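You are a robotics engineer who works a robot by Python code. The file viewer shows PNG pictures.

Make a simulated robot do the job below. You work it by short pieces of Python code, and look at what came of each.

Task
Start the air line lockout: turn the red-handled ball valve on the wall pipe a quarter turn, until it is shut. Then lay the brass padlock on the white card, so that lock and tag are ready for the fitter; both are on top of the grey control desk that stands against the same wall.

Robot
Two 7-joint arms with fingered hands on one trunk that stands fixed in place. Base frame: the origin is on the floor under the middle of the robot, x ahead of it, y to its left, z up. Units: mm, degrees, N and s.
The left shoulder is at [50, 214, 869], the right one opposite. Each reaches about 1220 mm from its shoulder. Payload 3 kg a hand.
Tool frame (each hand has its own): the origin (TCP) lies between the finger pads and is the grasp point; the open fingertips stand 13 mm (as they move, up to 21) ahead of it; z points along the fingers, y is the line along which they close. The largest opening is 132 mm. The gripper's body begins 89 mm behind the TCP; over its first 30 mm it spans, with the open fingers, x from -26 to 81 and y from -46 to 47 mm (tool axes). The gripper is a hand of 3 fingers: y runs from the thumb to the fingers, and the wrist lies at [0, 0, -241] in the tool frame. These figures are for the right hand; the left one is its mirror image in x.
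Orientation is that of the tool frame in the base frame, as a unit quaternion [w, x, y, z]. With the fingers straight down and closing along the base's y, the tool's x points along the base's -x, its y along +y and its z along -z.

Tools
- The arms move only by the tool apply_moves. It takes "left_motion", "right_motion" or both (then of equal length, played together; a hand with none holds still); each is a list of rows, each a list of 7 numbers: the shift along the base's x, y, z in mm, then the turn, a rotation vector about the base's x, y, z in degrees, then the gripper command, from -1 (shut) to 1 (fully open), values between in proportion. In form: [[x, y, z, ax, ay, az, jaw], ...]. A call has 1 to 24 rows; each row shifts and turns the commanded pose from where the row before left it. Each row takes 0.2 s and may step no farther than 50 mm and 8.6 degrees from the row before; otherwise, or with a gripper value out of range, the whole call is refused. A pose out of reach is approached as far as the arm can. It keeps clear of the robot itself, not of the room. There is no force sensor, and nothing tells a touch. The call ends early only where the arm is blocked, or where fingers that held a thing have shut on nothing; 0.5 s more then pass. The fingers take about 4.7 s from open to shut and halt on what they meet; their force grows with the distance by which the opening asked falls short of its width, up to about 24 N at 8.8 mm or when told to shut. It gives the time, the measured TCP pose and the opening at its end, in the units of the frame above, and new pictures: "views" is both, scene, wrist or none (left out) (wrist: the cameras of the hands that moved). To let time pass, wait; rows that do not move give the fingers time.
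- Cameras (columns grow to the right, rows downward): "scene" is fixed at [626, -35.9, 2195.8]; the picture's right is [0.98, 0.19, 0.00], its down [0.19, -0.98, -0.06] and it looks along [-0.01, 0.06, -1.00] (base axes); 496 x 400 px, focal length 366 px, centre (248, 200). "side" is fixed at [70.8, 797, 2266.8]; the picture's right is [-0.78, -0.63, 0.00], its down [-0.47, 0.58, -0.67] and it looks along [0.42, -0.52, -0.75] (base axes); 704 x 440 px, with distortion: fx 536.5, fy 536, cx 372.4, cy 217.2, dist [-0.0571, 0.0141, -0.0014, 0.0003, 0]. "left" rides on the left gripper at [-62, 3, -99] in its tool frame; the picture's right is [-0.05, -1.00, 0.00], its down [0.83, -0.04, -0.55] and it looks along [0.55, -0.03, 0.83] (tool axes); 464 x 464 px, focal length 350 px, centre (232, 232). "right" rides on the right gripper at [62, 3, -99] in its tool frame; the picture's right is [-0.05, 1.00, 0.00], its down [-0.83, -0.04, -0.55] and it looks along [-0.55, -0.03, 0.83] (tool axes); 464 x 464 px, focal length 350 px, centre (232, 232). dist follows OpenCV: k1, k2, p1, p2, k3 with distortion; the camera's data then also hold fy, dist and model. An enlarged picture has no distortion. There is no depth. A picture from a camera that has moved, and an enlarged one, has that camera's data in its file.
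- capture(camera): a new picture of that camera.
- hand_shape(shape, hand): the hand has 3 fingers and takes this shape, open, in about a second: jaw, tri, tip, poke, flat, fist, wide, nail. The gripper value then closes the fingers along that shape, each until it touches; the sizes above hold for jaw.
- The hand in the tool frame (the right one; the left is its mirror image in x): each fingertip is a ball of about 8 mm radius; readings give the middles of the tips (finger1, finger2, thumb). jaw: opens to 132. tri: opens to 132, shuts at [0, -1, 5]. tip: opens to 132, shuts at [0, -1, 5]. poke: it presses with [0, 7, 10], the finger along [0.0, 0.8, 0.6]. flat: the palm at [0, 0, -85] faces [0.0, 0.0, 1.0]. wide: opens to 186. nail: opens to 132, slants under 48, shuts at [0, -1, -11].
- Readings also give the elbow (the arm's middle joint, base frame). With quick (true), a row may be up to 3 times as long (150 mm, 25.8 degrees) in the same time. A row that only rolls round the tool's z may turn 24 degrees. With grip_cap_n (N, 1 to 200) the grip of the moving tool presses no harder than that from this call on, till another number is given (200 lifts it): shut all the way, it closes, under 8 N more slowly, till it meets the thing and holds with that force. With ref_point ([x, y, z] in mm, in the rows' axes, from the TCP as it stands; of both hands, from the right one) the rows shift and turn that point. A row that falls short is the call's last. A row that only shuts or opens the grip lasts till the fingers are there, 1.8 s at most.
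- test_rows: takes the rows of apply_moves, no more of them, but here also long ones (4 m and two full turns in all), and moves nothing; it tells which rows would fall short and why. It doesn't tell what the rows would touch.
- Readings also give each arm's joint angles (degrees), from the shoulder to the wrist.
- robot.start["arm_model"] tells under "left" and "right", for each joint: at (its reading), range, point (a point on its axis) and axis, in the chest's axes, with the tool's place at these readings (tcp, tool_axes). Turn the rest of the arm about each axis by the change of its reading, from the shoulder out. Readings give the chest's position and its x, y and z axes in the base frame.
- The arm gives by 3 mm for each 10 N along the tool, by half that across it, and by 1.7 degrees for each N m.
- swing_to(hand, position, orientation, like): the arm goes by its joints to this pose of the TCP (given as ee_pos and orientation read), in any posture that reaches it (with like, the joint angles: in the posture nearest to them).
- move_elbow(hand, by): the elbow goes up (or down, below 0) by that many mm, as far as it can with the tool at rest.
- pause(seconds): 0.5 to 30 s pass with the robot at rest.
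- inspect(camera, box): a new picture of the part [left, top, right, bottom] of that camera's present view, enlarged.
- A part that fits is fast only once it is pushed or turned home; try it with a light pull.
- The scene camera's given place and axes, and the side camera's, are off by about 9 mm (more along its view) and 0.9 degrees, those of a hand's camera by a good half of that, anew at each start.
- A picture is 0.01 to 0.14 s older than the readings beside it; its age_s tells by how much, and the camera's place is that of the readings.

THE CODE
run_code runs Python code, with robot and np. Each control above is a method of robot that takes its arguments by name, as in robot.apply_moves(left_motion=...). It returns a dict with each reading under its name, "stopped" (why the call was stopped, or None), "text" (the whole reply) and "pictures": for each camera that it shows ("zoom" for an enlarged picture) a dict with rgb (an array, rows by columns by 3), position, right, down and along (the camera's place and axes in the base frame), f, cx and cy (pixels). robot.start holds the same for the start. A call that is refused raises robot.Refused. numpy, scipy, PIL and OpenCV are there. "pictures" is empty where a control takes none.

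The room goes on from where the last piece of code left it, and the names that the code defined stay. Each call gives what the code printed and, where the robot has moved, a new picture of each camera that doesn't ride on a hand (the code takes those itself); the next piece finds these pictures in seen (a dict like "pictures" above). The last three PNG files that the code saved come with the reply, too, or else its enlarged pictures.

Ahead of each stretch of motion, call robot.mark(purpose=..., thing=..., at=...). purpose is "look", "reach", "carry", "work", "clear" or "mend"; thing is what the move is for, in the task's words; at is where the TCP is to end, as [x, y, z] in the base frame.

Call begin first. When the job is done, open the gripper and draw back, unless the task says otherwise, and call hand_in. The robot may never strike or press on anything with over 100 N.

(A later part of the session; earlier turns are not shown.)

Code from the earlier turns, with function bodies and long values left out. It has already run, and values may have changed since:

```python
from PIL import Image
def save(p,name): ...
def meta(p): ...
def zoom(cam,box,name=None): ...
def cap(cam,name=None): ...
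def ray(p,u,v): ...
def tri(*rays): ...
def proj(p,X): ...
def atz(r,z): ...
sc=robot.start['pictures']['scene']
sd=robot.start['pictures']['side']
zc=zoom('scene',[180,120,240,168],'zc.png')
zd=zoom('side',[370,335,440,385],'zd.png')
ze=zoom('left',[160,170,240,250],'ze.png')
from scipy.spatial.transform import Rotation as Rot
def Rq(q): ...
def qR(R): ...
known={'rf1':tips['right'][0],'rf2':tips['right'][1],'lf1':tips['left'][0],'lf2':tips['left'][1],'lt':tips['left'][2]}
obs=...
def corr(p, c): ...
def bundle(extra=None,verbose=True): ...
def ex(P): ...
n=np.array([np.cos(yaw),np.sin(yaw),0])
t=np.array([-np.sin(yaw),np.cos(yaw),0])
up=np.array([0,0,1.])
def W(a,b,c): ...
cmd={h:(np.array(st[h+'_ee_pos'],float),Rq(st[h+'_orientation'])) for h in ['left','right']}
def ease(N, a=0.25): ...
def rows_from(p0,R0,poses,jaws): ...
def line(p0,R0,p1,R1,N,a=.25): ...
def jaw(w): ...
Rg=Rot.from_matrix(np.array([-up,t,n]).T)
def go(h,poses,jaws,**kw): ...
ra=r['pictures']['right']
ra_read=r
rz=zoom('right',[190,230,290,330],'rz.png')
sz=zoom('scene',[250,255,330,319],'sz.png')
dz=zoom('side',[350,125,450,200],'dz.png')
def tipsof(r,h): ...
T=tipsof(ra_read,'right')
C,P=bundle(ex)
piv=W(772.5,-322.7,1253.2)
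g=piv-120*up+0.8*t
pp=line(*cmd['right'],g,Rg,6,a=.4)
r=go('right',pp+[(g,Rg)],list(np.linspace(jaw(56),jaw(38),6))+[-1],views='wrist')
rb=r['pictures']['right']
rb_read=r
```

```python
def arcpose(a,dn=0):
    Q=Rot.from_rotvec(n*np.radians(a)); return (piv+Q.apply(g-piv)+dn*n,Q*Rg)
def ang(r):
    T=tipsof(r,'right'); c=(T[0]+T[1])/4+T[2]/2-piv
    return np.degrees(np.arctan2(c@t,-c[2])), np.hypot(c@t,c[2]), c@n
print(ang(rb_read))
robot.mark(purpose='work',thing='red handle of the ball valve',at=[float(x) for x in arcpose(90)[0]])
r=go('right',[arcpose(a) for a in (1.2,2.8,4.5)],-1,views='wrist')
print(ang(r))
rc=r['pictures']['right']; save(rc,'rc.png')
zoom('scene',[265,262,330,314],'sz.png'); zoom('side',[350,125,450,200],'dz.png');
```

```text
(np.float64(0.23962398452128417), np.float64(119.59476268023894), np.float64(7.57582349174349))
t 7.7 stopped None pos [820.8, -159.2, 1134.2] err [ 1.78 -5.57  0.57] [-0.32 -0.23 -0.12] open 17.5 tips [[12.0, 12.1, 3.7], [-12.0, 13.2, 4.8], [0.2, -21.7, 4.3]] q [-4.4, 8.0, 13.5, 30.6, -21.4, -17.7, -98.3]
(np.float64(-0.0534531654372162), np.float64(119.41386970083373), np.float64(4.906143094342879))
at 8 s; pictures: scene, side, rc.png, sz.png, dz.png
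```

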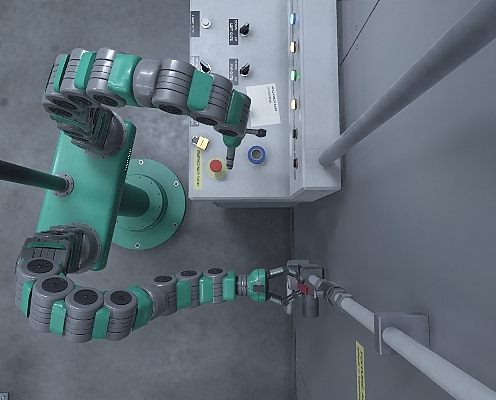

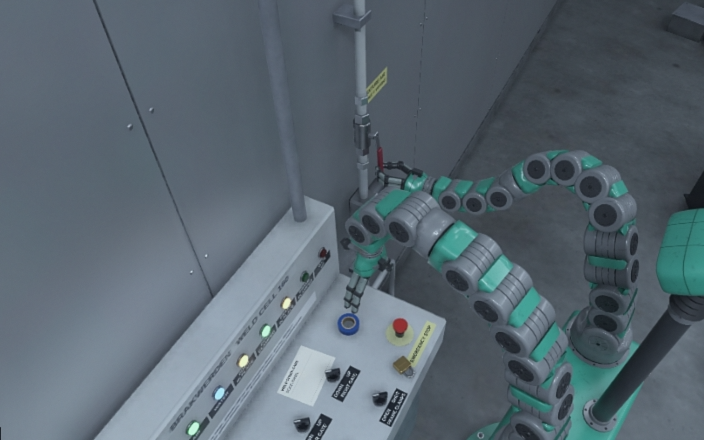

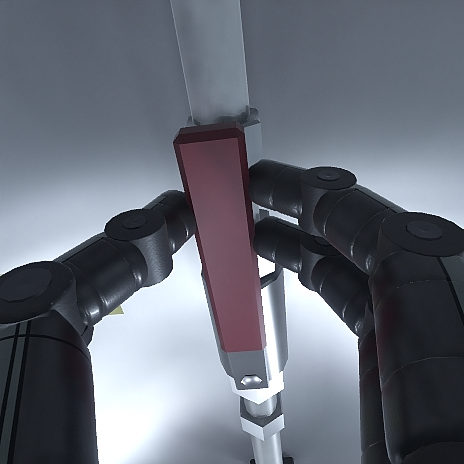

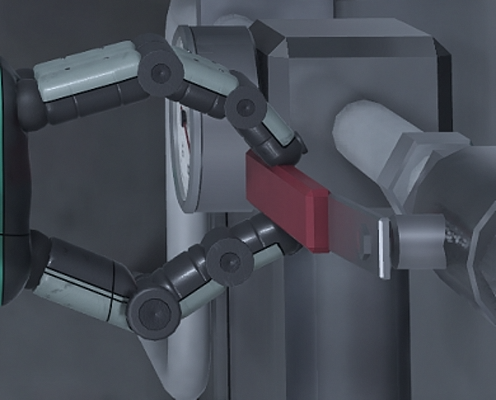

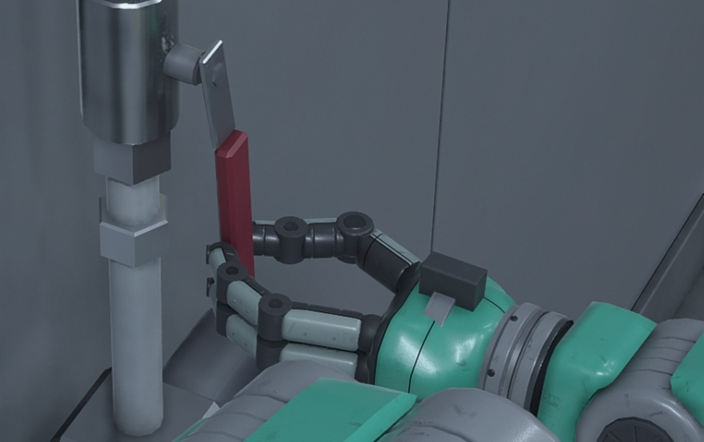

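```python
robot.mark(purpose='work',thing='red handle of the ball valve',at=[float(x) for x in arcpose(-90)[0]])
r=go('right',[arcpose(a) for a in (2,-0.5,-3,-5)],-1,views='wrist')
print(ang(r))
rc=r['pictures']['right']; save(rc,'rc.png')
zoom('scene',[265,262,330,314],'sz.png'); zoom('side',[350,125,450,200],'dz.png');
```

```text
t 8.9 stopped None pos [822.2, -168.8, 1131.8] err [-0.75  4.31 -1.79] [0.24 0.31 0.62] open 17.4 tips [[12.1, 17.5, 4.6], [-11.5, 17.0, 4.7], [0.2, -14.4, 3.0]] q [-1.2, 8.1, 10.2, 30.5, -23.3, -17.8, -100.1]
(np.float64(-1.807384510553188), np.float64(121.8432870090937), np.float64(3.9224898201632197))
at 9 s; pictures: scene, side, rc.png, sz.png, dz.png
```

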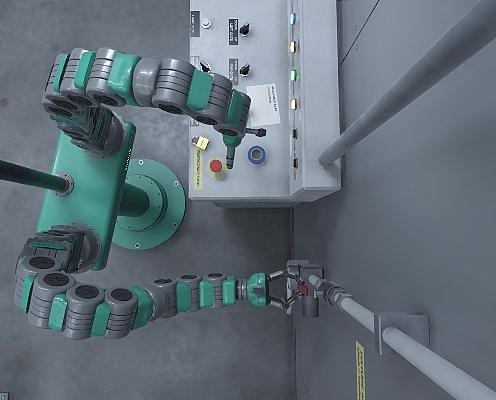

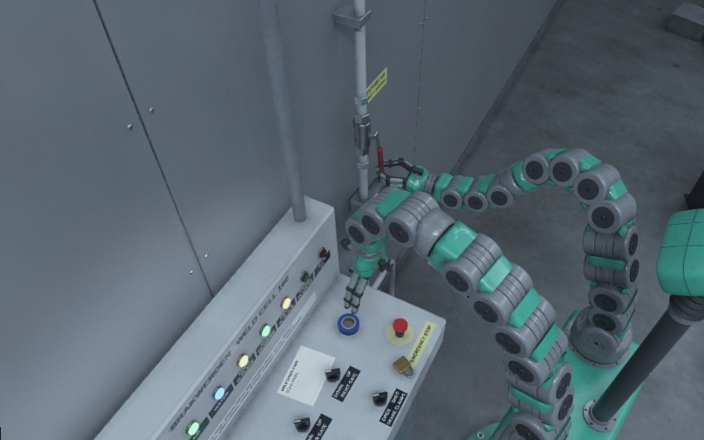

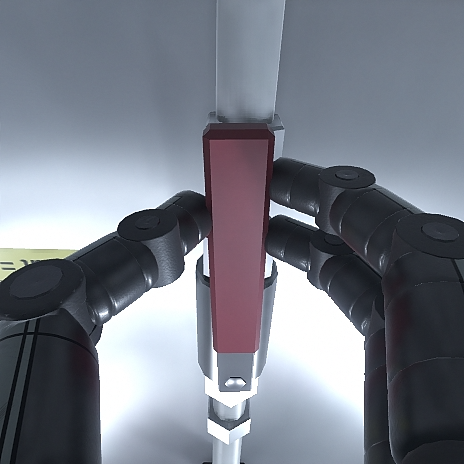

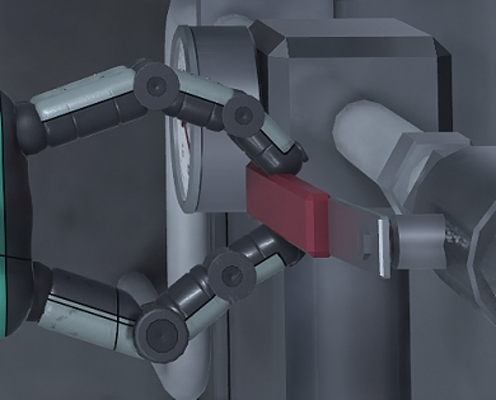

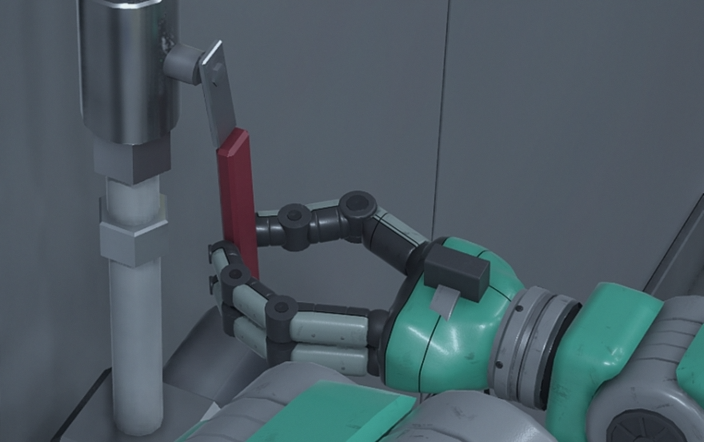

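```python
def turnpose(a,lead=3,dn=1.0):
    return (arcpose(a-lead,dn)[0],arcpose(a-0.5)[1])
r=go('right',[turnpose(a) for a in (-5,-9,-13.5,-18,-22.5,-27,-31.5,-36,-40.5,-45)],-1)
a=ang(r); print(a)
if r['stopped'] is None and abs(a[0]+45)<2.5 and r['right_opening']>14 and 112<a[1]<130 and a[2]>0.5:
    r=go('right',[turnpose(a) for a in (-49,-53.5,-58,-62.5,-67,-71.5,-76,-80,-84,-87.5,-90)],-1)
    print(ang(r))
rd=cap('right','rd.png')
sz=zoom('scene',[255,275,345,347],'sz.png'); dz=zoom('side',[345,95,455,175],'dz.png');
```

```text
t 11.4 stopped None pos [838.6, -246.2, 1168.1] err [-0.94  4.14 -4.21] [0.12 0.52 0.71] open 18.0 tips [[12.1, 17.5, 4.6], [-12.1, 18.0, 4.5], [0.2, -14.4, 3.0]] q [13.1, 8.1, -2.0, 28.6, -29.6, -17.9, -113.0]
(np.float64(-43.93680874178531), np.float64(119.97140219633094), np.float64(4.64242370172222))
t 14.1 stopped None pos [845.6, -279.1, 1253.2] err [-0.12  1.86 -5.48] [-0.06  0.97 -0.04] open 17.6 tips [[12.1, 17.5, 4.6], [-12.1, 18.0, 4.5], [0.2, -14.4, 3.0]] q [26.9, 6.3, -14.6, 25.3, -33.1, -16.9, -127.8]
(np.float64(-89.15759814717586), np.float64(118.15872555981484), np.float64(4.997554283281934))
at 14 s; pictures: scene, side, rd.png, sz.png, dz.png
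```

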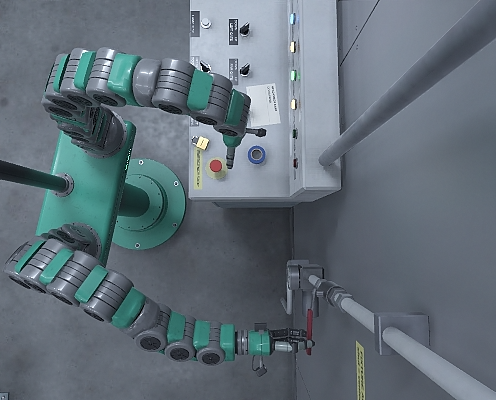

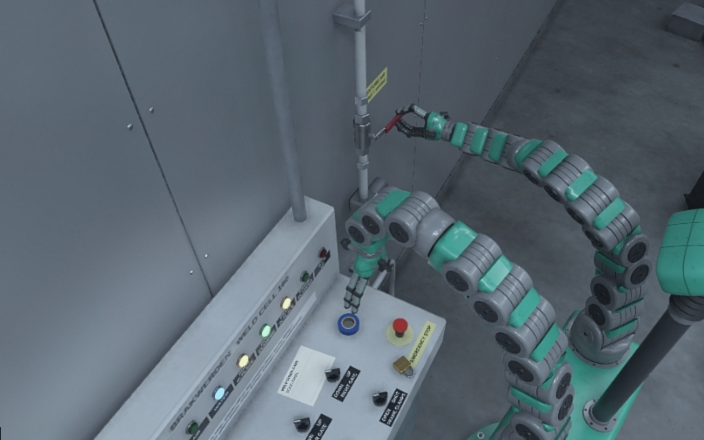

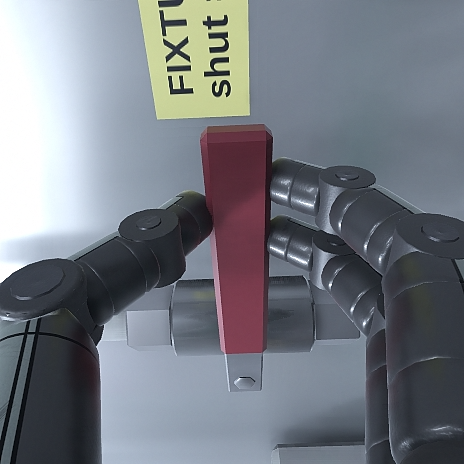

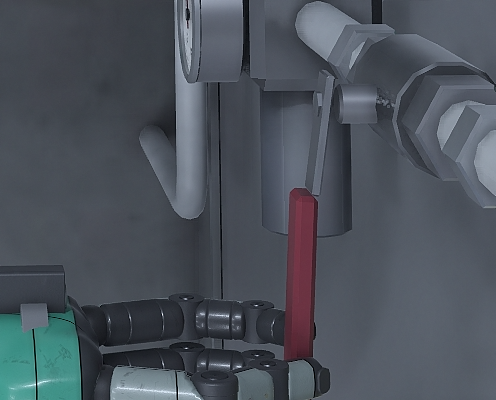

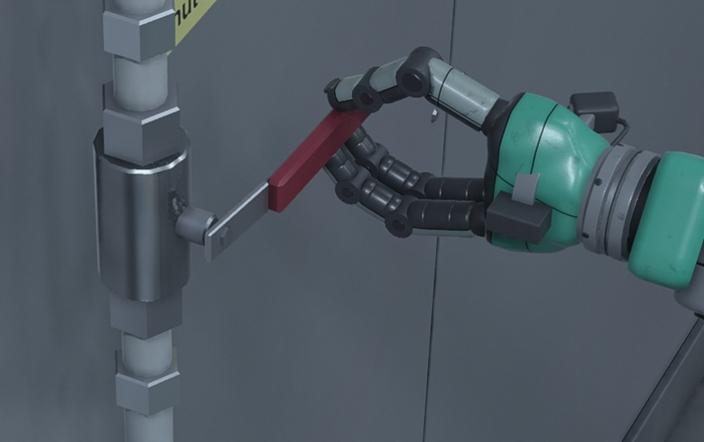

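```python
def atn(r,d):
    o,v=r; X=o+v*(d-o@n)/(v@n); return np.array([X@n,X@t,X[2]])
def hang(p,e,u):
    q=corr(p,C['right']); E=atn(ray(q,*e),768.5); U=atn(ray(q,*u),787.8)
    return E,U,np.degrees(np.arctan2(E[1]-U[1],-(E[2]-U[2])))
print(hang(rb,(229,141),(241,381)))
print(hang(rd,(237,142),(244,382)))
zoom('right',[170,110,300,190],'a.png');zoom('right',[160,260,330,400],'b.png');zoom('side',[150,370,260,440],'c.png');
```

```text
(array([ 768.5 , -322.76, 1103.3 ]), array([ 787.8 , -324.6 , 1249.31]), np.float64(0.7220494404771448))
(array([ 768.5 , -468.03, 1249.65]), array([ 787.8 , -320.51, 1250.61]), np.float64(-89.6294825264023))
at 14 s; pictures: a.png, b.png, c.png
```

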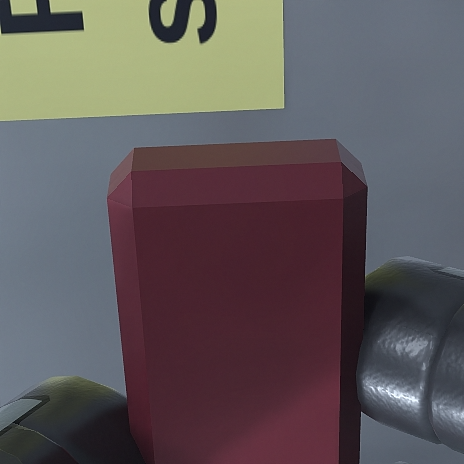

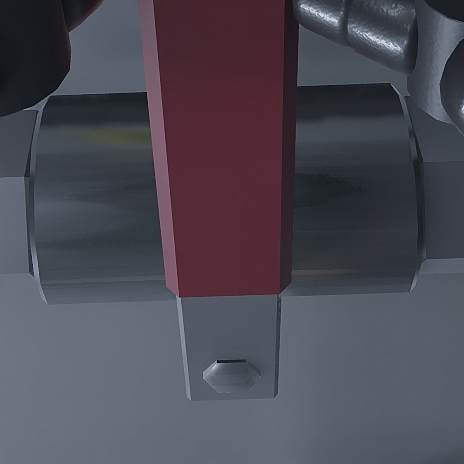

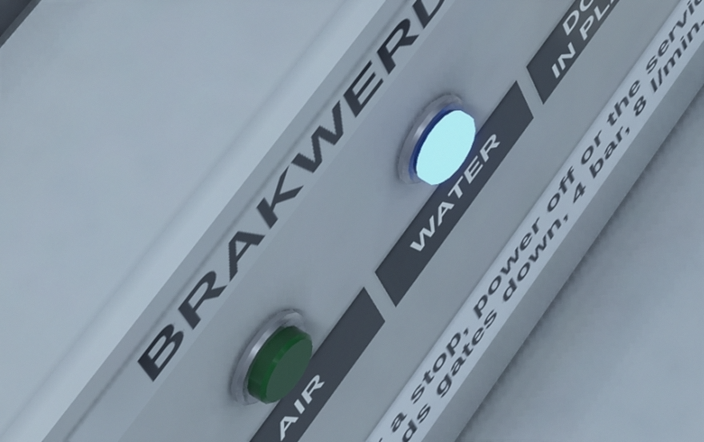

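```python
r=go('right',[(arcpose(-94.3,1)[0],arcpose(-90.7)[1])],-1,views='wrist')
print(ang(r))
re=r['pictures']['right']; save(re,'re.png')
```

```text
t 14.9 stopped None pos [845.1, -278.8, 1253.6] err [-0.59  2.01 -7.8 ] [-0.13  0.81  0.14] open 16.4 tips [[11.9, 19.4, 6.3], [-12.0, 19.2, 6.0], [0.4, -13.0, 2.9]] q [27.1, 6.3, -14.7, 25.3, -33.4, -17.0, -127.7]
(np.float64(-88.63307792737474), np.float64(117.87434488864072), np.float64(5.3004909956080555))
at 15 s; pictures: scene, side, re.png
```

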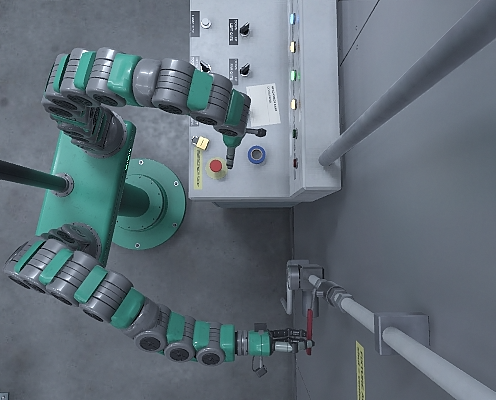

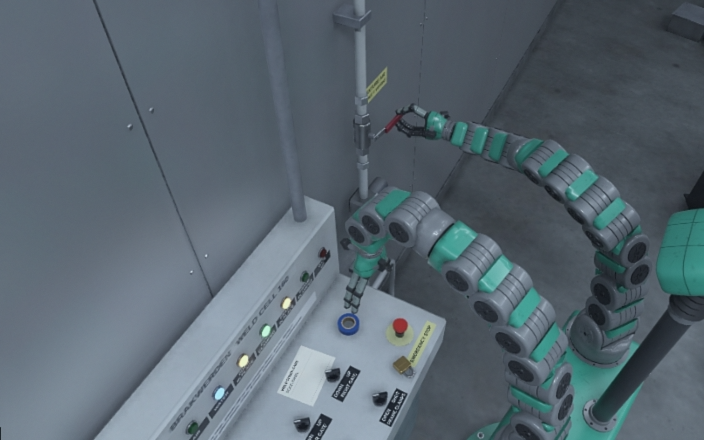

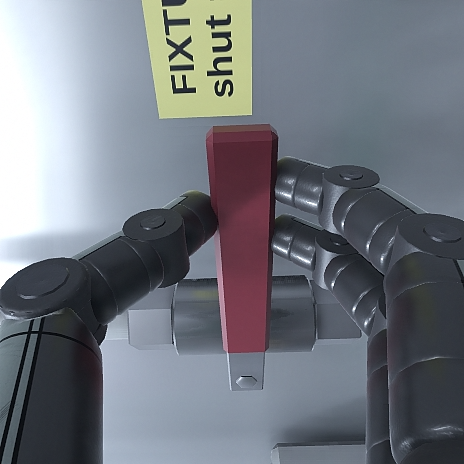

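```python
pn,Rn=arcpose(-90,1)
back=pn-130*n
robot.mark(purpose='clear',thing='red handle of the ball valve',at=[float(x) for x in back])
pp=[(pn,Rn),(pn,Rn)]+line(pn,Rn,back,Rn,7,a=.35)
print(robot.test_rows(right_motion=rows_from(*cmd['right'],pp,[0]*len(pp)))['text'])
r=go('right',pp,[-1]+[jaw(60)]*8,views='wrist')
rf=r['pictures']['right']; save(rf,'rf.png')
k1=zoom('side',[260,330,400,440],'k1.png'); k2=zoom('scene',[225,60,305,140],'k2.png')
```

```text
every row is in reach
right fingertips at the last pose, as now bent (base frame): [[726.0, -316.0, 1231.0], [722.0, -293.0, 1232.0], [721.0, -305.0, 1264.0]]
t 18.0 stopped None pos [716.7, -306.2, 1252.2] err [-1.61  0.57 -0.2 ] [-0.25  0.21 -0.04] open 59.6 tips [[12.2, 37.8, 4.4], [-12.3, 38.0, 5.5], [0.2, -39.4, 4.6]] q [29.2, 1.0, -15.1, 32.1, -35.9, -22.7, -128.6]
at 18 s; pictures: scene, side, rf.png, k1.png, k2.png
```

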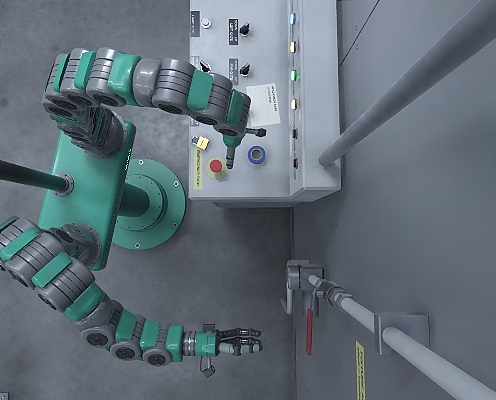

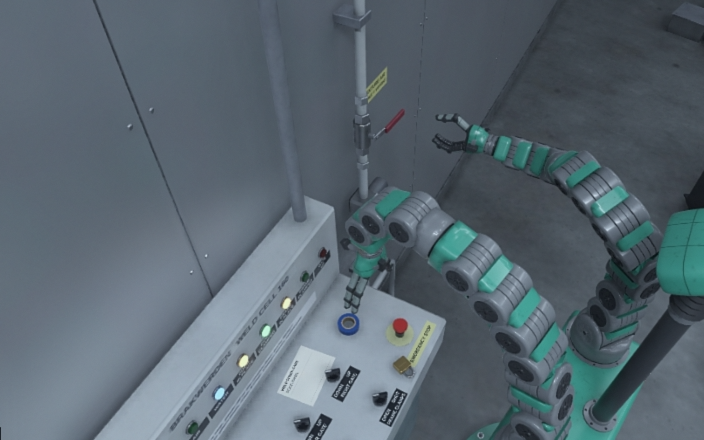

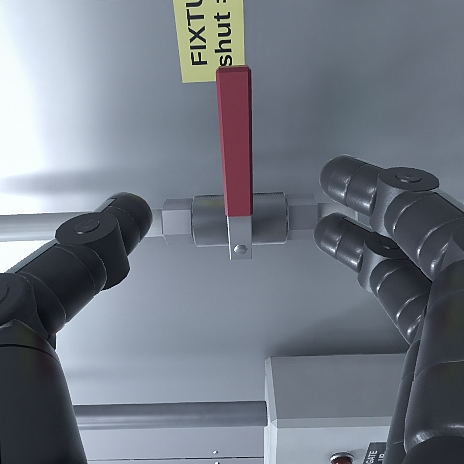

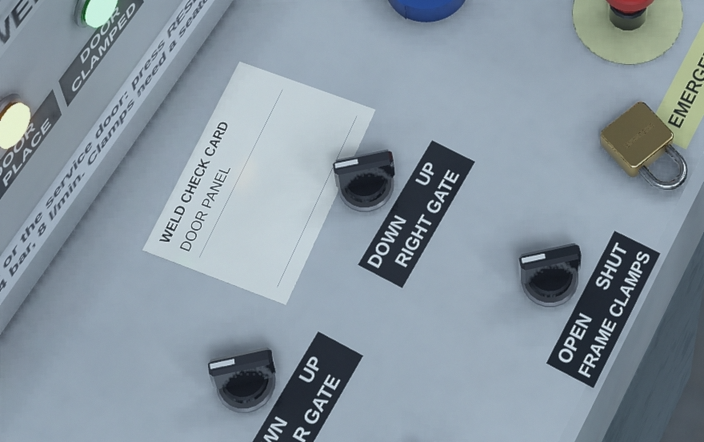

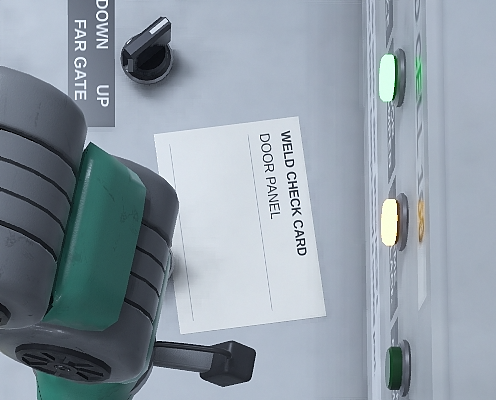

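```python
print(hang(rf,(234,72),(240,249)))
def cr(c,p,u,v): return ray(corr(p,C[c]),u,v)
L={}
for k,(a,b,c) in {'A':((137,123),(243,165),(243,252)),'B':((350,166),(211,250),(333,178)),'C':((312,320),(133,220),(411,256)),'D':((108,281),(165,135),(320,332)),'sh':((187,385),(97,163),(422,358))}.items():
    L[k],res=tri(cr('left',ze,*a),cr('scene',zc,*b),cr('side',zd,*c)); print(k,L[k],res)
lc=np.mean([L[k] for k in 'ABCD'],0); wv=(L['A']-L['B']+L['D']-L['C'])/2; lv=(L['A']-L['D']+L['B']-L['C'])/2
print(lc,np.linalg.norm(wv),np.linalg.norm(lv),np.degrees(np.arctan2(-wv[0],wv[1])),np.degrees(np.arctan2(lv[1],lv[0])))
K=[]
for a,b in zip([(240,61),(376,110),(286,305),(142,250)],[(326,316),(181,334),(153,134),(299,116)]):
    X,res=tri(cr('side',k1,*a),cr('scene',k2,*b)); K.append(X); print(X,res)
kc=np.mean(K,0); print('card',kc)
print('far switch top',tri(cr('side',k1,240,361),cr('scene',k2,146,37)))
for nme,uv in [('right gate',(363,160)),('clamps',(550,254))]: print(nme,atz(cr('side',k1,*uv),960))
print('lamp',tri(cr('side',k1,100,8),cr('scene',k2,387,77)))
print('upstand',tri(cr('side',sd,334,207),cr('scene',sc,304,190)))
zoom('left',[40,90,340,290],'a.png'); zoom('scene',[180,20,345,205],'b.png');
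```

```text
(array([ 768.5 , -467.22, 1248.73]), array([ 787.8 , -320.41, 1250.13]), np.float64(-89.45196070738))
A [453.02 250.04 938.62] [0.5 0.7 0.3]
B [446.49 212.19 938.11] [1.  1.2 0.5]
C [412.21 218.26 937.54] [0.3 0.4 0.2]
D [418.8  256.28 938.05] [0.3 0.2 0.3]
sh [391.48 241.3  931.47] [1.4 0.8 0.7]
[432.63 234.19 938.08] 38.49890497937946 34.804622992022765 -9.810386631071147 -10.192488773756047
[688.14 360.43 924.43] [0.1 0.1]
[589.01 327.91 923.22] [0.4 0.4]
[542.16 467.85 923.69] [0.2 0.2]
[642.29 500.98 923.77] [0.1 0.1]
card [615.4  414.29 923.78]
far switch top (array([526.9 , 520.78, 961.12]), array([0.3, 0.3]))
right gate [557.29 372.95 960.  ]
clamps [420.29 345.43 960.  ]
lamp (array([ 689.36,  452.47, 1122.39]), array([0.4, 0.4]))
upstand (array([ 772.41,  101.85, 1215.83]), array([0.9, 0.9]))
at 18 s; pictures: a.png, b.png
```

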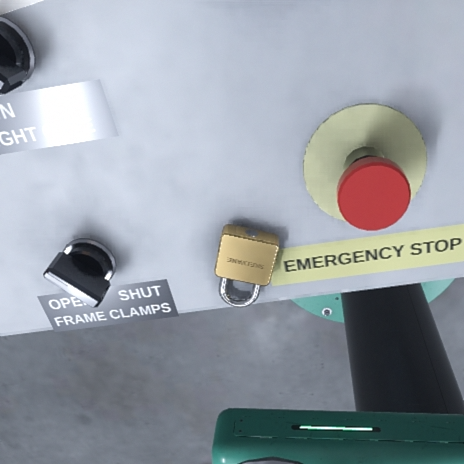

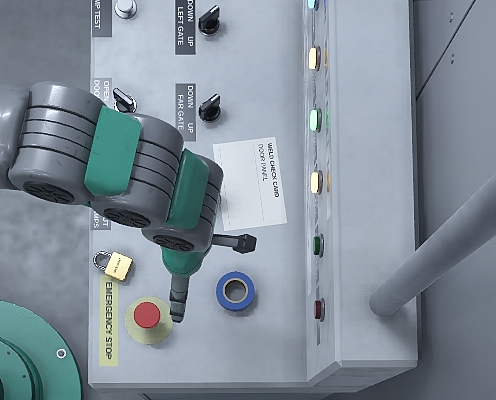

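```python
for uv in [(0,335),(235,0)]:
    X=atz(cr('side',k1,*uv),923.8); print('upstand foot',X@n,X@t)
def Rz(a): return Rot.from_rotvec([0,0,np.radians(a)])*Rq([0,0,1,0])
def bez(ctrl,R0,R1,N,a=.3,rot=(0,1)):
    from math import comb
    ctrl=np.array(ctrl,float); m=len(ctrl)-1; u=np.linspace(0,1,400)
    B=sum(comb(m,i)*((1-u)**(m-i)*u**i)[:,None]*ctrl[i] for i in range(m+1))
    s=np.r_[0,np.cumsum(np.linalg.norm(np.diff(B,axis=0),axis=1))]; s/=s[-1]
    rv=(R1*R0.inv()).as_rotvec()
    return [(np.array([np.interp(e,s,B[:,i]) for i in range(3)]),Rot.from_rotvec(rv*np.clip((e-rot[0])/(rot[1]-rot[0]),0,1))*R0) for e in ease(N,a)]
p0,R0=cmd['left']
over=np.array([lc[0],lc[1],985.])
pp=bez([p0,over+[0,0,70],over],R0,Rz(-10),9)
gl=np.array([lc[0],lc[1],938.3]); pl=np.array([kc[0],kc[1],938.3])
allp=pp+[(gl,Rz(-10)),(gl+70*up,Rz(-10)),(pl+70*up,Rz(65)),(pl,Rz(65)),(pl+120*up-40*n,Rz(65))]
tr=robot.test_rows(left_motion=rows_from(p0,R0,allp,[0]*len(allp)))['text']; print(tr)
if tr.startswith('every row'):
    robot.mark(purpose='reach',thing='brass padlock',at=[float(x) for x in gl])
    r=go('left',pp,np.linspace(jaw(120),jaw(60),9),views='wrist')
    la=r['pictures']['left']; la_read=r; save(la,'la.png')
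    m1=zoom('side',[365,305,465,385],'m1.png')
```

```text
upstand foot 777.4572194522316 453.73463948824275
upstand foot 775.6395975208967 177.54753046107697
every row is in reach
left fingertips at the last pose, as now bent (base frame): [[514.0, 449.0, 1054.0], [504.0, 427.0, 1054.0], [644.0, 375.0, 1055.0]]
t 20.3 stopped None pos [433.1, 234.0, 986.0] err [ 0.47 -0.19  1.  ] [0.12 0.1  0.24] open 64.9 tips [[-11.7, 40.9, 5.0], [11.8, 40.1, 4.7], [-0.5, -42.6, 3.7]] q [1.0, 0.5, 3.8, 30.0, -9.0, 19.6, 83.7]
at 20 s; pictures: scene, side, la.png, m1.png
```

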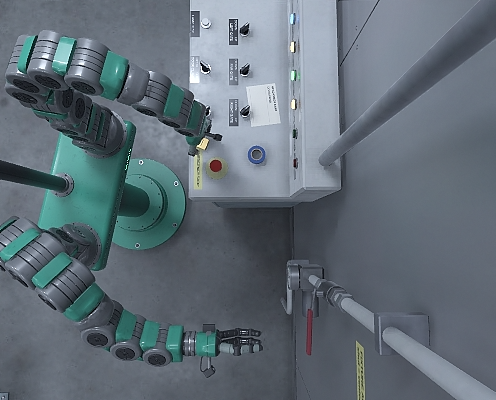

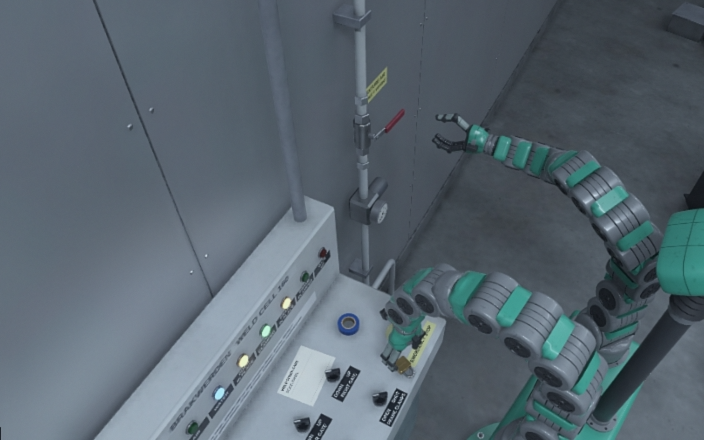

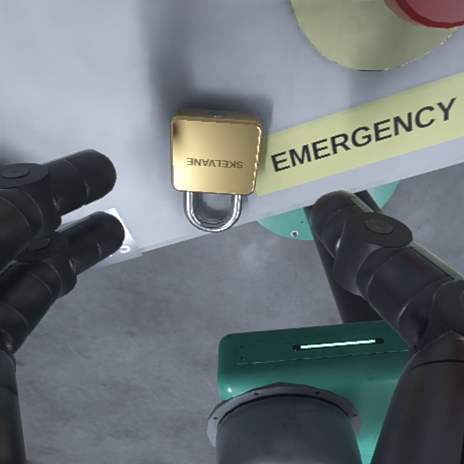

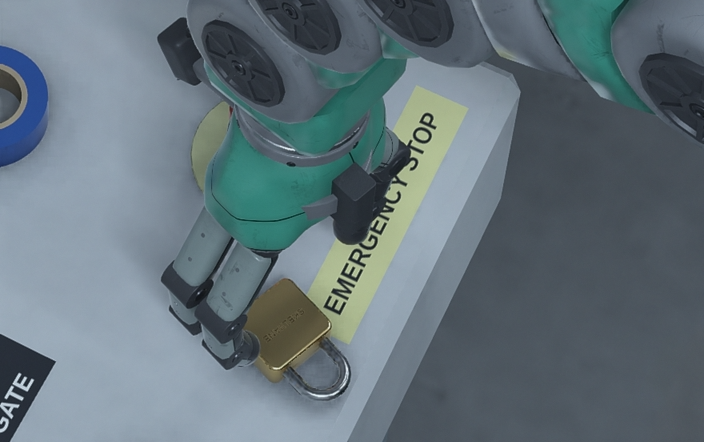

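```python
lz=zoom('left',[150,95,300,245],'lz.png'); lb=cap('left')
T=tipsof(la_read,'left')
for x in T: print(x,proj(corr(la,C['left']),x),proj(corr(m1,C['side']),x))
for k in L: print(k,proj(corr(lz,C['left']),L[k]))
print('lab3',proj(corr(lz,C['left']),P['lab3']))
import cv2
im=cv2.resize(np.asarray(la['rgb']).astype(np.uint8),None,fx=2,fy=2,interpolation=cv2.INTER_CUBIC)
q=corr(la,C['left'])
for x in T:
    d=x-q['position']; d/=np.linalg.norm(d); e1=np.cross(d,up); e1/=np.linalg.norm(e1); e2=np.cross(d,e1)
    for a in np.linspace(0,2*np.pi,40):
        u=proj(q,x+8*(np.cos(a)*e1+np.sin(a)*e2))*2; cv2.circle(im,(int(u[0]),int(u[1])),1,(255,0,0),-1)
Image.fromarray(im).save('ov.png')
```

```text
[451.55 272.34 981.05] [ 86.4 171.5] [204.47 315.84]
[428.26 275.53 981.4 ] [100.41 233.18] [239.26 349.09]
[426.37 191.94 982.22] [338.77 214.09] [346.87 225.72]
A [69.37 76.14]
B [355.42  89.03]
C [330.89 315.16]
D [ 78.02 305.8 ]
sh [203.46 420.14]
lab3 [342.66 322.29]
at 20 s; pictures: lz.png, ov.png
```

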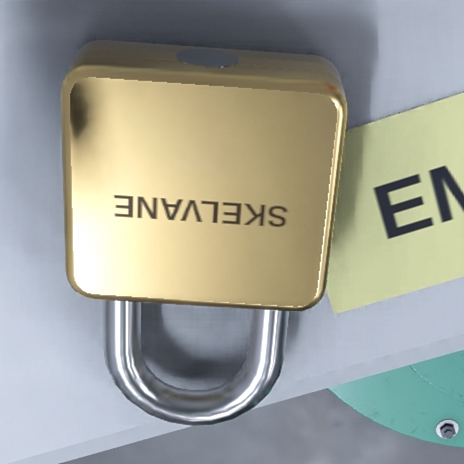

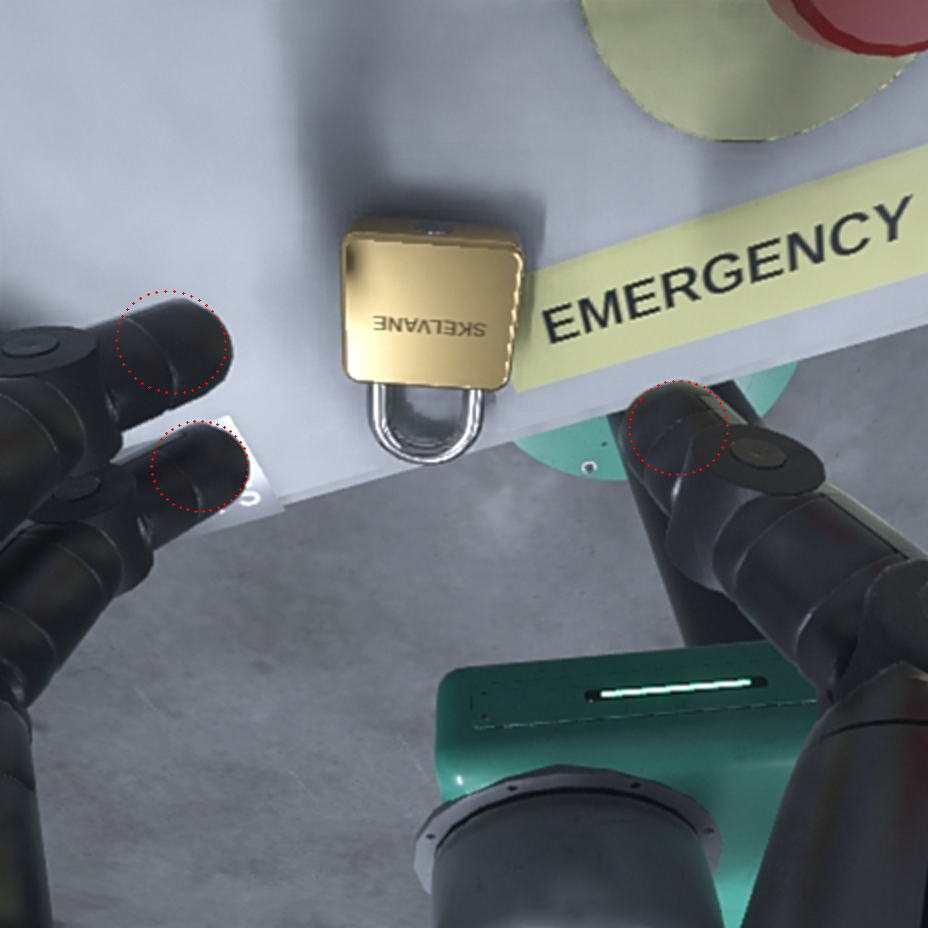

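```python
known.update(b1=T[0],b2=T[1],bt=T[2])
obs['b1']=[('left',la,(90.5,174.5),2)]
obs['b2']=[('left',la,(101.5,234),2),('side',m1,(240,349),3)]
obs['bt']=[('left',la,(336,214),2)]
obs['lab3'].append(('left',lz,(334,313),3))
for k,(a,b,c,d) in {'A':((137,123),(243,165),(243,252),(62,71)),'B':((350,166),(211,250),(333,178),(348,91)),'C':((312,320),(133,220),(411,256),(323,309)),'D':((108,281),(165,135),(320,332),(69,295))}.items():
    obs[k]=[('left',ze,a,4),('scene',zc,b,3),('side',zd,c,3),('left',lz,d,5)]
C,P=bundle(ex,verbose=False)
for k in ['A','B','C','D','lab1','lab2','lab3','card1']: print(k,P[k],[np.round(proj(corr(p,C[c]),P[k])-uv,1).tolist() for c,p,uv,_ in obs[k]])
print(C)
lc=np.mean([P[k] for k in 'ABCD'],0); wv=(P['A']-P['B']+P['D']-P['C'])/2; lv=(P['A']-P['D']+P['B']-P['C'])/2
print(lc,np.linalg.norm(wv),np.linalg.norm(lv),np.degrees(np.arctan2(-wv[0],wv[1])),np.degrees(np.arctan2(lv[1],lv[0])))
print(np.mean([atz(cr('left',lz,*obs[k][3][2]),lc[2]) for k in 'ABCD'],0))
```

```text
A [454.28 250.81 938.15] [[-0.2, -1.5], [-1.3, -0.7], [-0.7, -0.6], [0.9, 1.4]]
B [447.23 212.9  938.01] [[-0.2, -1.5], [-3.3, -2.1], [1.4, -1.3], [-0.8, -2.1]]
C [413.36 219.08 936.88] [[0.5, -0.9], [-0.7, -0.7], [-0.6, 0.0], [0.6, 0.9]]
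D [420.38 257.22 937.19] [[0.5, -0.1], [1.4, 0.2], [-2.2, 0.9], [2.7, 3.1]]
lab1 [462.63  76.06 923.22] [[-0.9, 0.6], [-0.6, -0.8], [-0.6, 0.0]]
lab2 [433.86  70.47 923.43] [[-0.1, 0.6], [-0.2, -0.4], [-0.5, 0.1]]
lab3 [404.73 216.98 923.27] [[0.7, -0.6], [-1.1, 0.6], [1.0, -0.6], [2.0, 3.1]]
card1 [590.47 329.   923.46] [[0.5, 0.1], [0.2, 0.5], [0.2, -0.0]]
{'scene': array([ 5.66, -1.84, -4.66,  1.13,  0.69, -0.09]), 'side': array([ 0.87, -2.45,  0.95,  0.09, -0.21,  0.37]), 'left': array([ 6.  ,  3.19, -1.46,  0.19,  0.  ,  0.34]), 'right': array([-0.57,  3.41, -4.45, -0.09, -0.16, -0.05])}
[433.81 235.   937.56] 38.67262758985459 34.48296201624202 -10.484828098606728 -10.52544207010843
[434.03 235.1  937.56]
at 20 s; pictures: none, as the robot has not moved
```

```python
Rl=Rz(-10.5)
gl=np.array([433.9,235.0,937.4])+Rl.apply([0,0.7,0])
robot.mark(purpose='reach',thing='brass padlock',at=[float(x) for x in gl])
pp=line(*cmd['left'],gl,Rl,5,a=.4)
r=go('left',pp+[(gl,Rl)],[jaw(56)]*5+[-1],views='wrist',grip_cap_n=15)
lg=r['pictures']['left']; save(lg,'lg.png'); lg_read=r
zoom('side',[370,330,440,390],'m1.png'); zoom('scene',[180,120,240,168],'m2.png');
```

```text
t 23.1 stopped None pos [434.0, 235.5, 936.9] err [-0.03 -0.19 -0.5 ] [0.12 0.1  0.17] open 35.3 tips [[-12.1, 24.6, 4.4], [12.3, 26.7, 4.6], [0.1, -26.1, 4.2]] q [1.9, 1.6, 3.3, 31.5, -8.9, 16.5, 83.1]
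at 23 s; pictures: scene, side, lg.png, m1.png, m2.png
```

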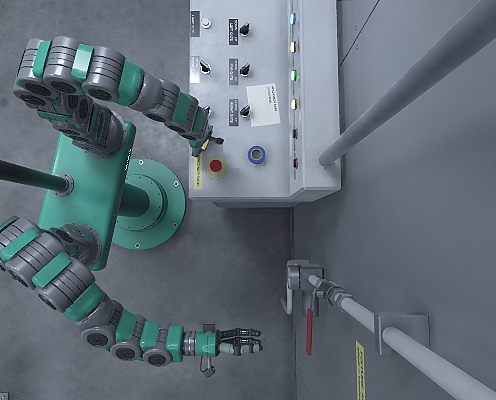

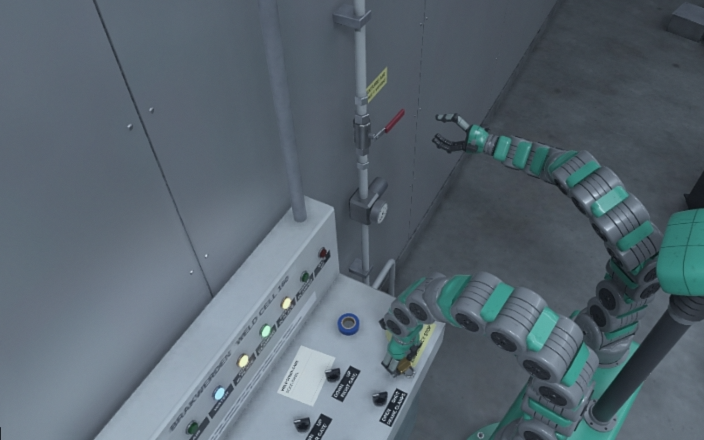

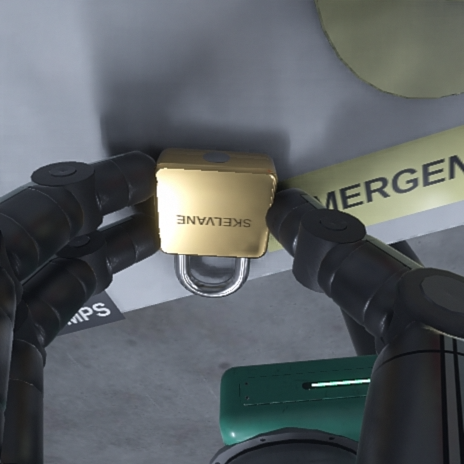

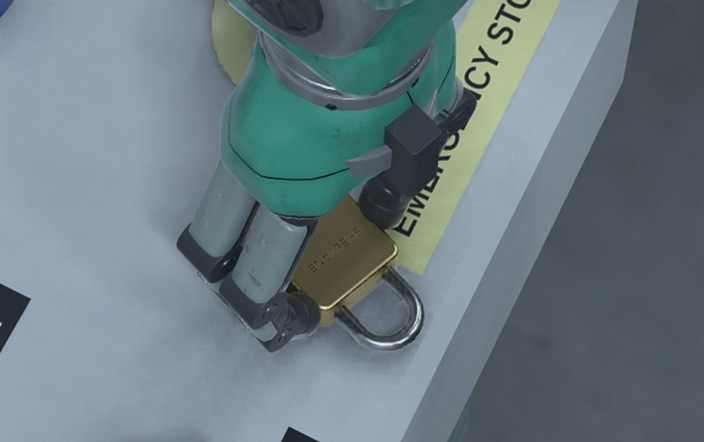

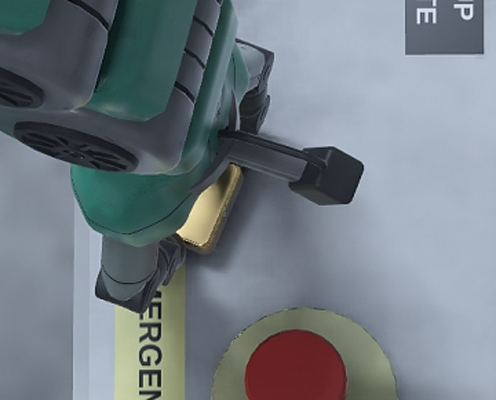

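```python
K=[tri(cr('side',k1,*a),cr('scene',k2,*b))[0] for a,b in zip([(240,61),(376,110),(286,305),(142,250)],[(326,316),(181,334),(153,134),(299,116)])]
kc=np.mean(K,0); Rp=Rz(65)
pl=np.array([kc[0],kc[1],937.9])-Rp.apply([5,0,0])
print(kc,pl,pl@n,pl@t)
robot.mark(purpose='carry',thing='brass padlock',at=[float(x) for x in pl])
r=go('left',[(gl+h*up,Rl) for h in (4,12,22,34,46,55)],-1,views='wrist')
save(r['pictures']['left'],'lh.png'); zoom('side',[365,320,445,390],'m1.png');
```

```text
[617.04 414.86 923.82] [619.15 419.39 937.9 ] 689.8339077015214 288.73889883389097
t 24.7 stopped None pos [432.3, 235.1, 991.8] err [-1.73 -0.59 -0.6 ] [0.12 0.1  0.17] open 35.3 tips [[-12.1, 24.6, 4.4], [12.3, 26.7, 4.6], [0.1, -26.1, 4.2]] q [1.2, 0.4, 3.4, 29.7, -8.0, 20.2, 82.3]
at 25 s; pictures: scene, side, lh.png, m1.png
```

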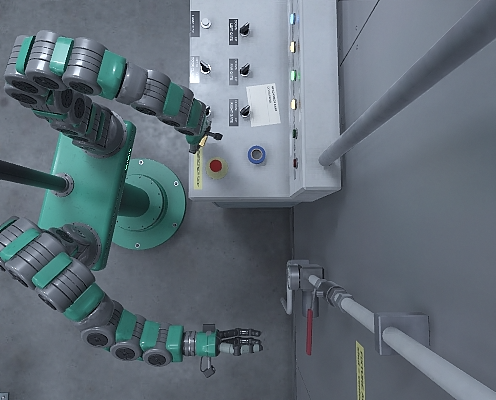

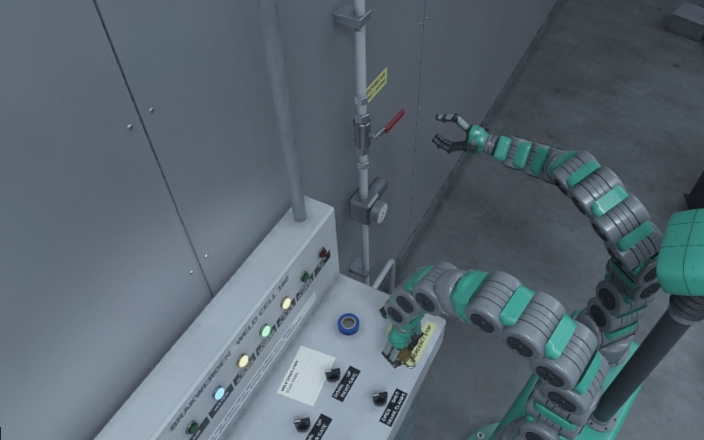

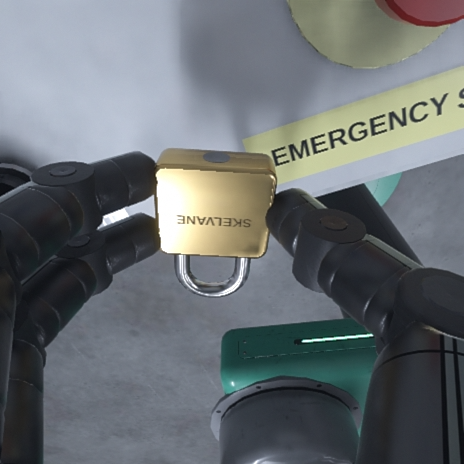

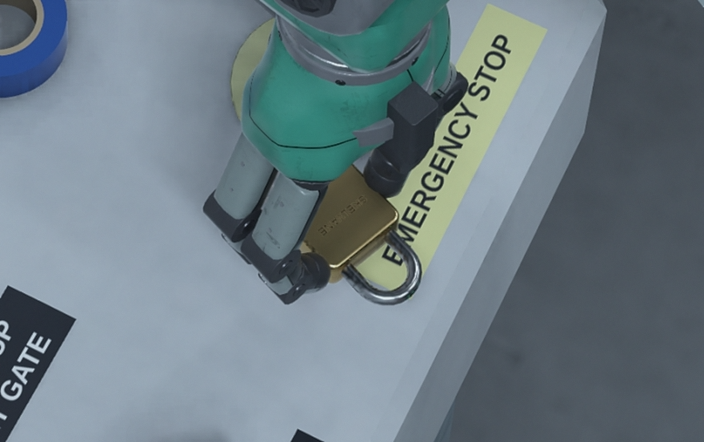

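```python
p0,R0=cmd['left']
pl=np.array([617.,418.5,937.9])
ov=np.array([pl[0],pl[1],960.])
pp=bez([p0,p0+[30,22,18],ov+[-5,-25,62],ov+[0,0,62],ov],R0,Rp,16,a=.3,rot=(0,.9))
rows=rows_from(p0,R0,pp,[-1]*len(pp))
tr=robot.test_rows(left_motion=rows)['text']; print(tr)
hp=np.array([[12,27,5],[-12,27,5],[0,-27,5],[12,42,-15],[-12,42,-15],[0,-40,-15],[42,0,7],[25,0,7],[0,0,7],[12,55,-45],[-12,55,-45],[0,-58,-45]])
cam=np.array([[-90,15,-110],[-90,-15,-110]])
worst=1e9; wn=0
for p,R in pp:
    X=p+R.apply(hp); c=1e9
    for s,rad in [((558,373,962),22),((421,346,962),22),((528,521,962),22),((499,160,975),22)]:
        dh=np.maximum(0,np.linalg.norm(X[:,:2]-s[:2],axis=1)-rad); dv=np.maximum(0,X[:,2]-s[2]); c=min(c,np.hypot(dh,dv).min()-11)
    cn=((p+R.apply(cam))@n).max(); worst=min(worst,c); wn=max(wn,cn)
    print(p,round(c),round(cn))
mr=max(np.linalg.norm(x[3:6]) for x in rows); print(worst,wn,mr)
if tr.startswith('every row') and worst>14 and wn<757 and mr<8.5:
    r=go('left',pp,-1,views='wrist'); li=r['pictures']['left']; li_read=r; save(li,'li.png')
    zoom('side',[250,310,370,420],'m1.png'); zoom('scene',[215,50,315,140],'m2.png')
```

```text
every row is in reach
left fingertips at the last pose, as now bent (base frame): [[599.0, 440.0, 955.0], [588.0, 419.0, 955.0], [640.0, 408.0, 956.0]]
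[438.41 239.06 994.6 ] 52 567
[446.48 245.67 997.54] 49 577
[ 458.16  255.69 1000.75] 46 591
[ 473.39  269.18 1004.04] 45 608
[ 490.58  284.83 1007.04] 47 627
[ 507.64  300.72 1009.47] 49 648
[ 524.55  316.84 1011.38] 38 668
[ 541.31  333.17 1012.74] 35 686
[ 557.87  349.75 1013.39] 33 703
[ 574.17  366.59 1013.01] 33 719
[ 590.01  383.71 1010.81] 31 733
[ 604.71  400.78 1004.62] 25 745
[614.04 413.17 991.54] 17 750
[616.6  417.5  976.75] 10 752
[616.97 418.4  965.96] 9 753
[617.  418.5 960. ] 9 753
8.870704206363769 753.0280184449385 6.693262411347532
at 25 s; pictures: scene, side
```

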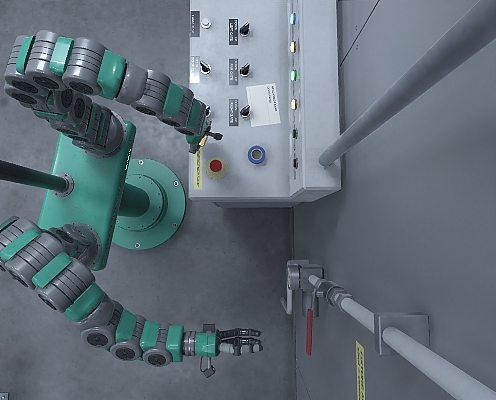

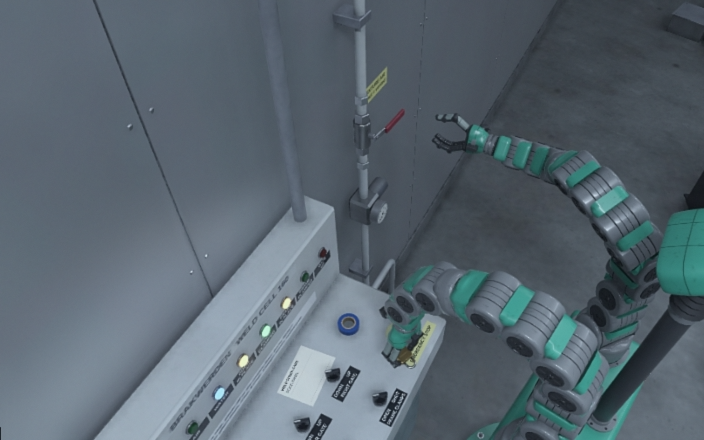

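```python
Rp=Rz(69); pl=np.array([617.5,426.,937.9])
ov=np.array([pl[0],pl[1],960.])
pp=bez([p0,p0+[30,22,18],ov+[-5,-25,62],ov+[0,0,62],ov],R0,Rp,16,a=.3,rot=(0,.9))
rows=rows_from(p0,R0,pp,[-1]*len(pp))
tr=robot.test_rows(left_motion=rows)['text']; print(tr)
worst=1e9; wn=0
for p,R in pp+[(pl,Rp)]:
    X=p+R.apply(hp)
    for s,rad in [((558,373,962),22),((421,346,962),22),((528,521,962),22),((499,160,975),22)]:
        dh=np.maximum(0,np.linalg.norm(X[:,:2]-s[:2],axis=1)-rad); dv=np.maximum(0,X[:,2]-s[2]); worst=min(worst,np.hypot(dh,dv).min()-11)
    wn=max(wn,((p+R.apply(cam))@n).max())
mr=max(np.linalg.norm(x[3:6]) for x in rows); print(worst,wn,mr)
if tr.startswith('every row') and worst>10 and wn<757 and mr<8.5:
    robot.mark(purpose='carry',thing='brass padlock',at=[float(x) for x in pl])
    r=go('left',pp,-1,views='wrist'); li=r['pictures']['left']; li_read=r; save(li,'li.png')
    zoom('side',[250,310,370,420],'m1.png'); zoom('scene',[215,50,315,140],'m2.png')
```

```text
every row is in reach
left fingertips at the last pose, as now bent (base frame): [[598.0, 446.0, 955.0], [588.0, 424.0, 955.0], [641.0, 417.0, 956.0]]
13.48087075042163 750.408807761061 7.047872340425549
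t 28.4 stopped None pos [616.4, 426.3, 960.6] err [-1.1  0.3  0.6] [-0.03 -0.16  0.22] open 35.3 tips [[-12.1, 24.6, 4.4], [12.3, 26.7, 4.6], [0.1, -26.1, 4.2]] q [24.7, 11.4, -3.4, 17.9, 6.0, 24.6, 136.6]
at 28 s; pictures: scene, side, li.png, m1.png, m2.png
```

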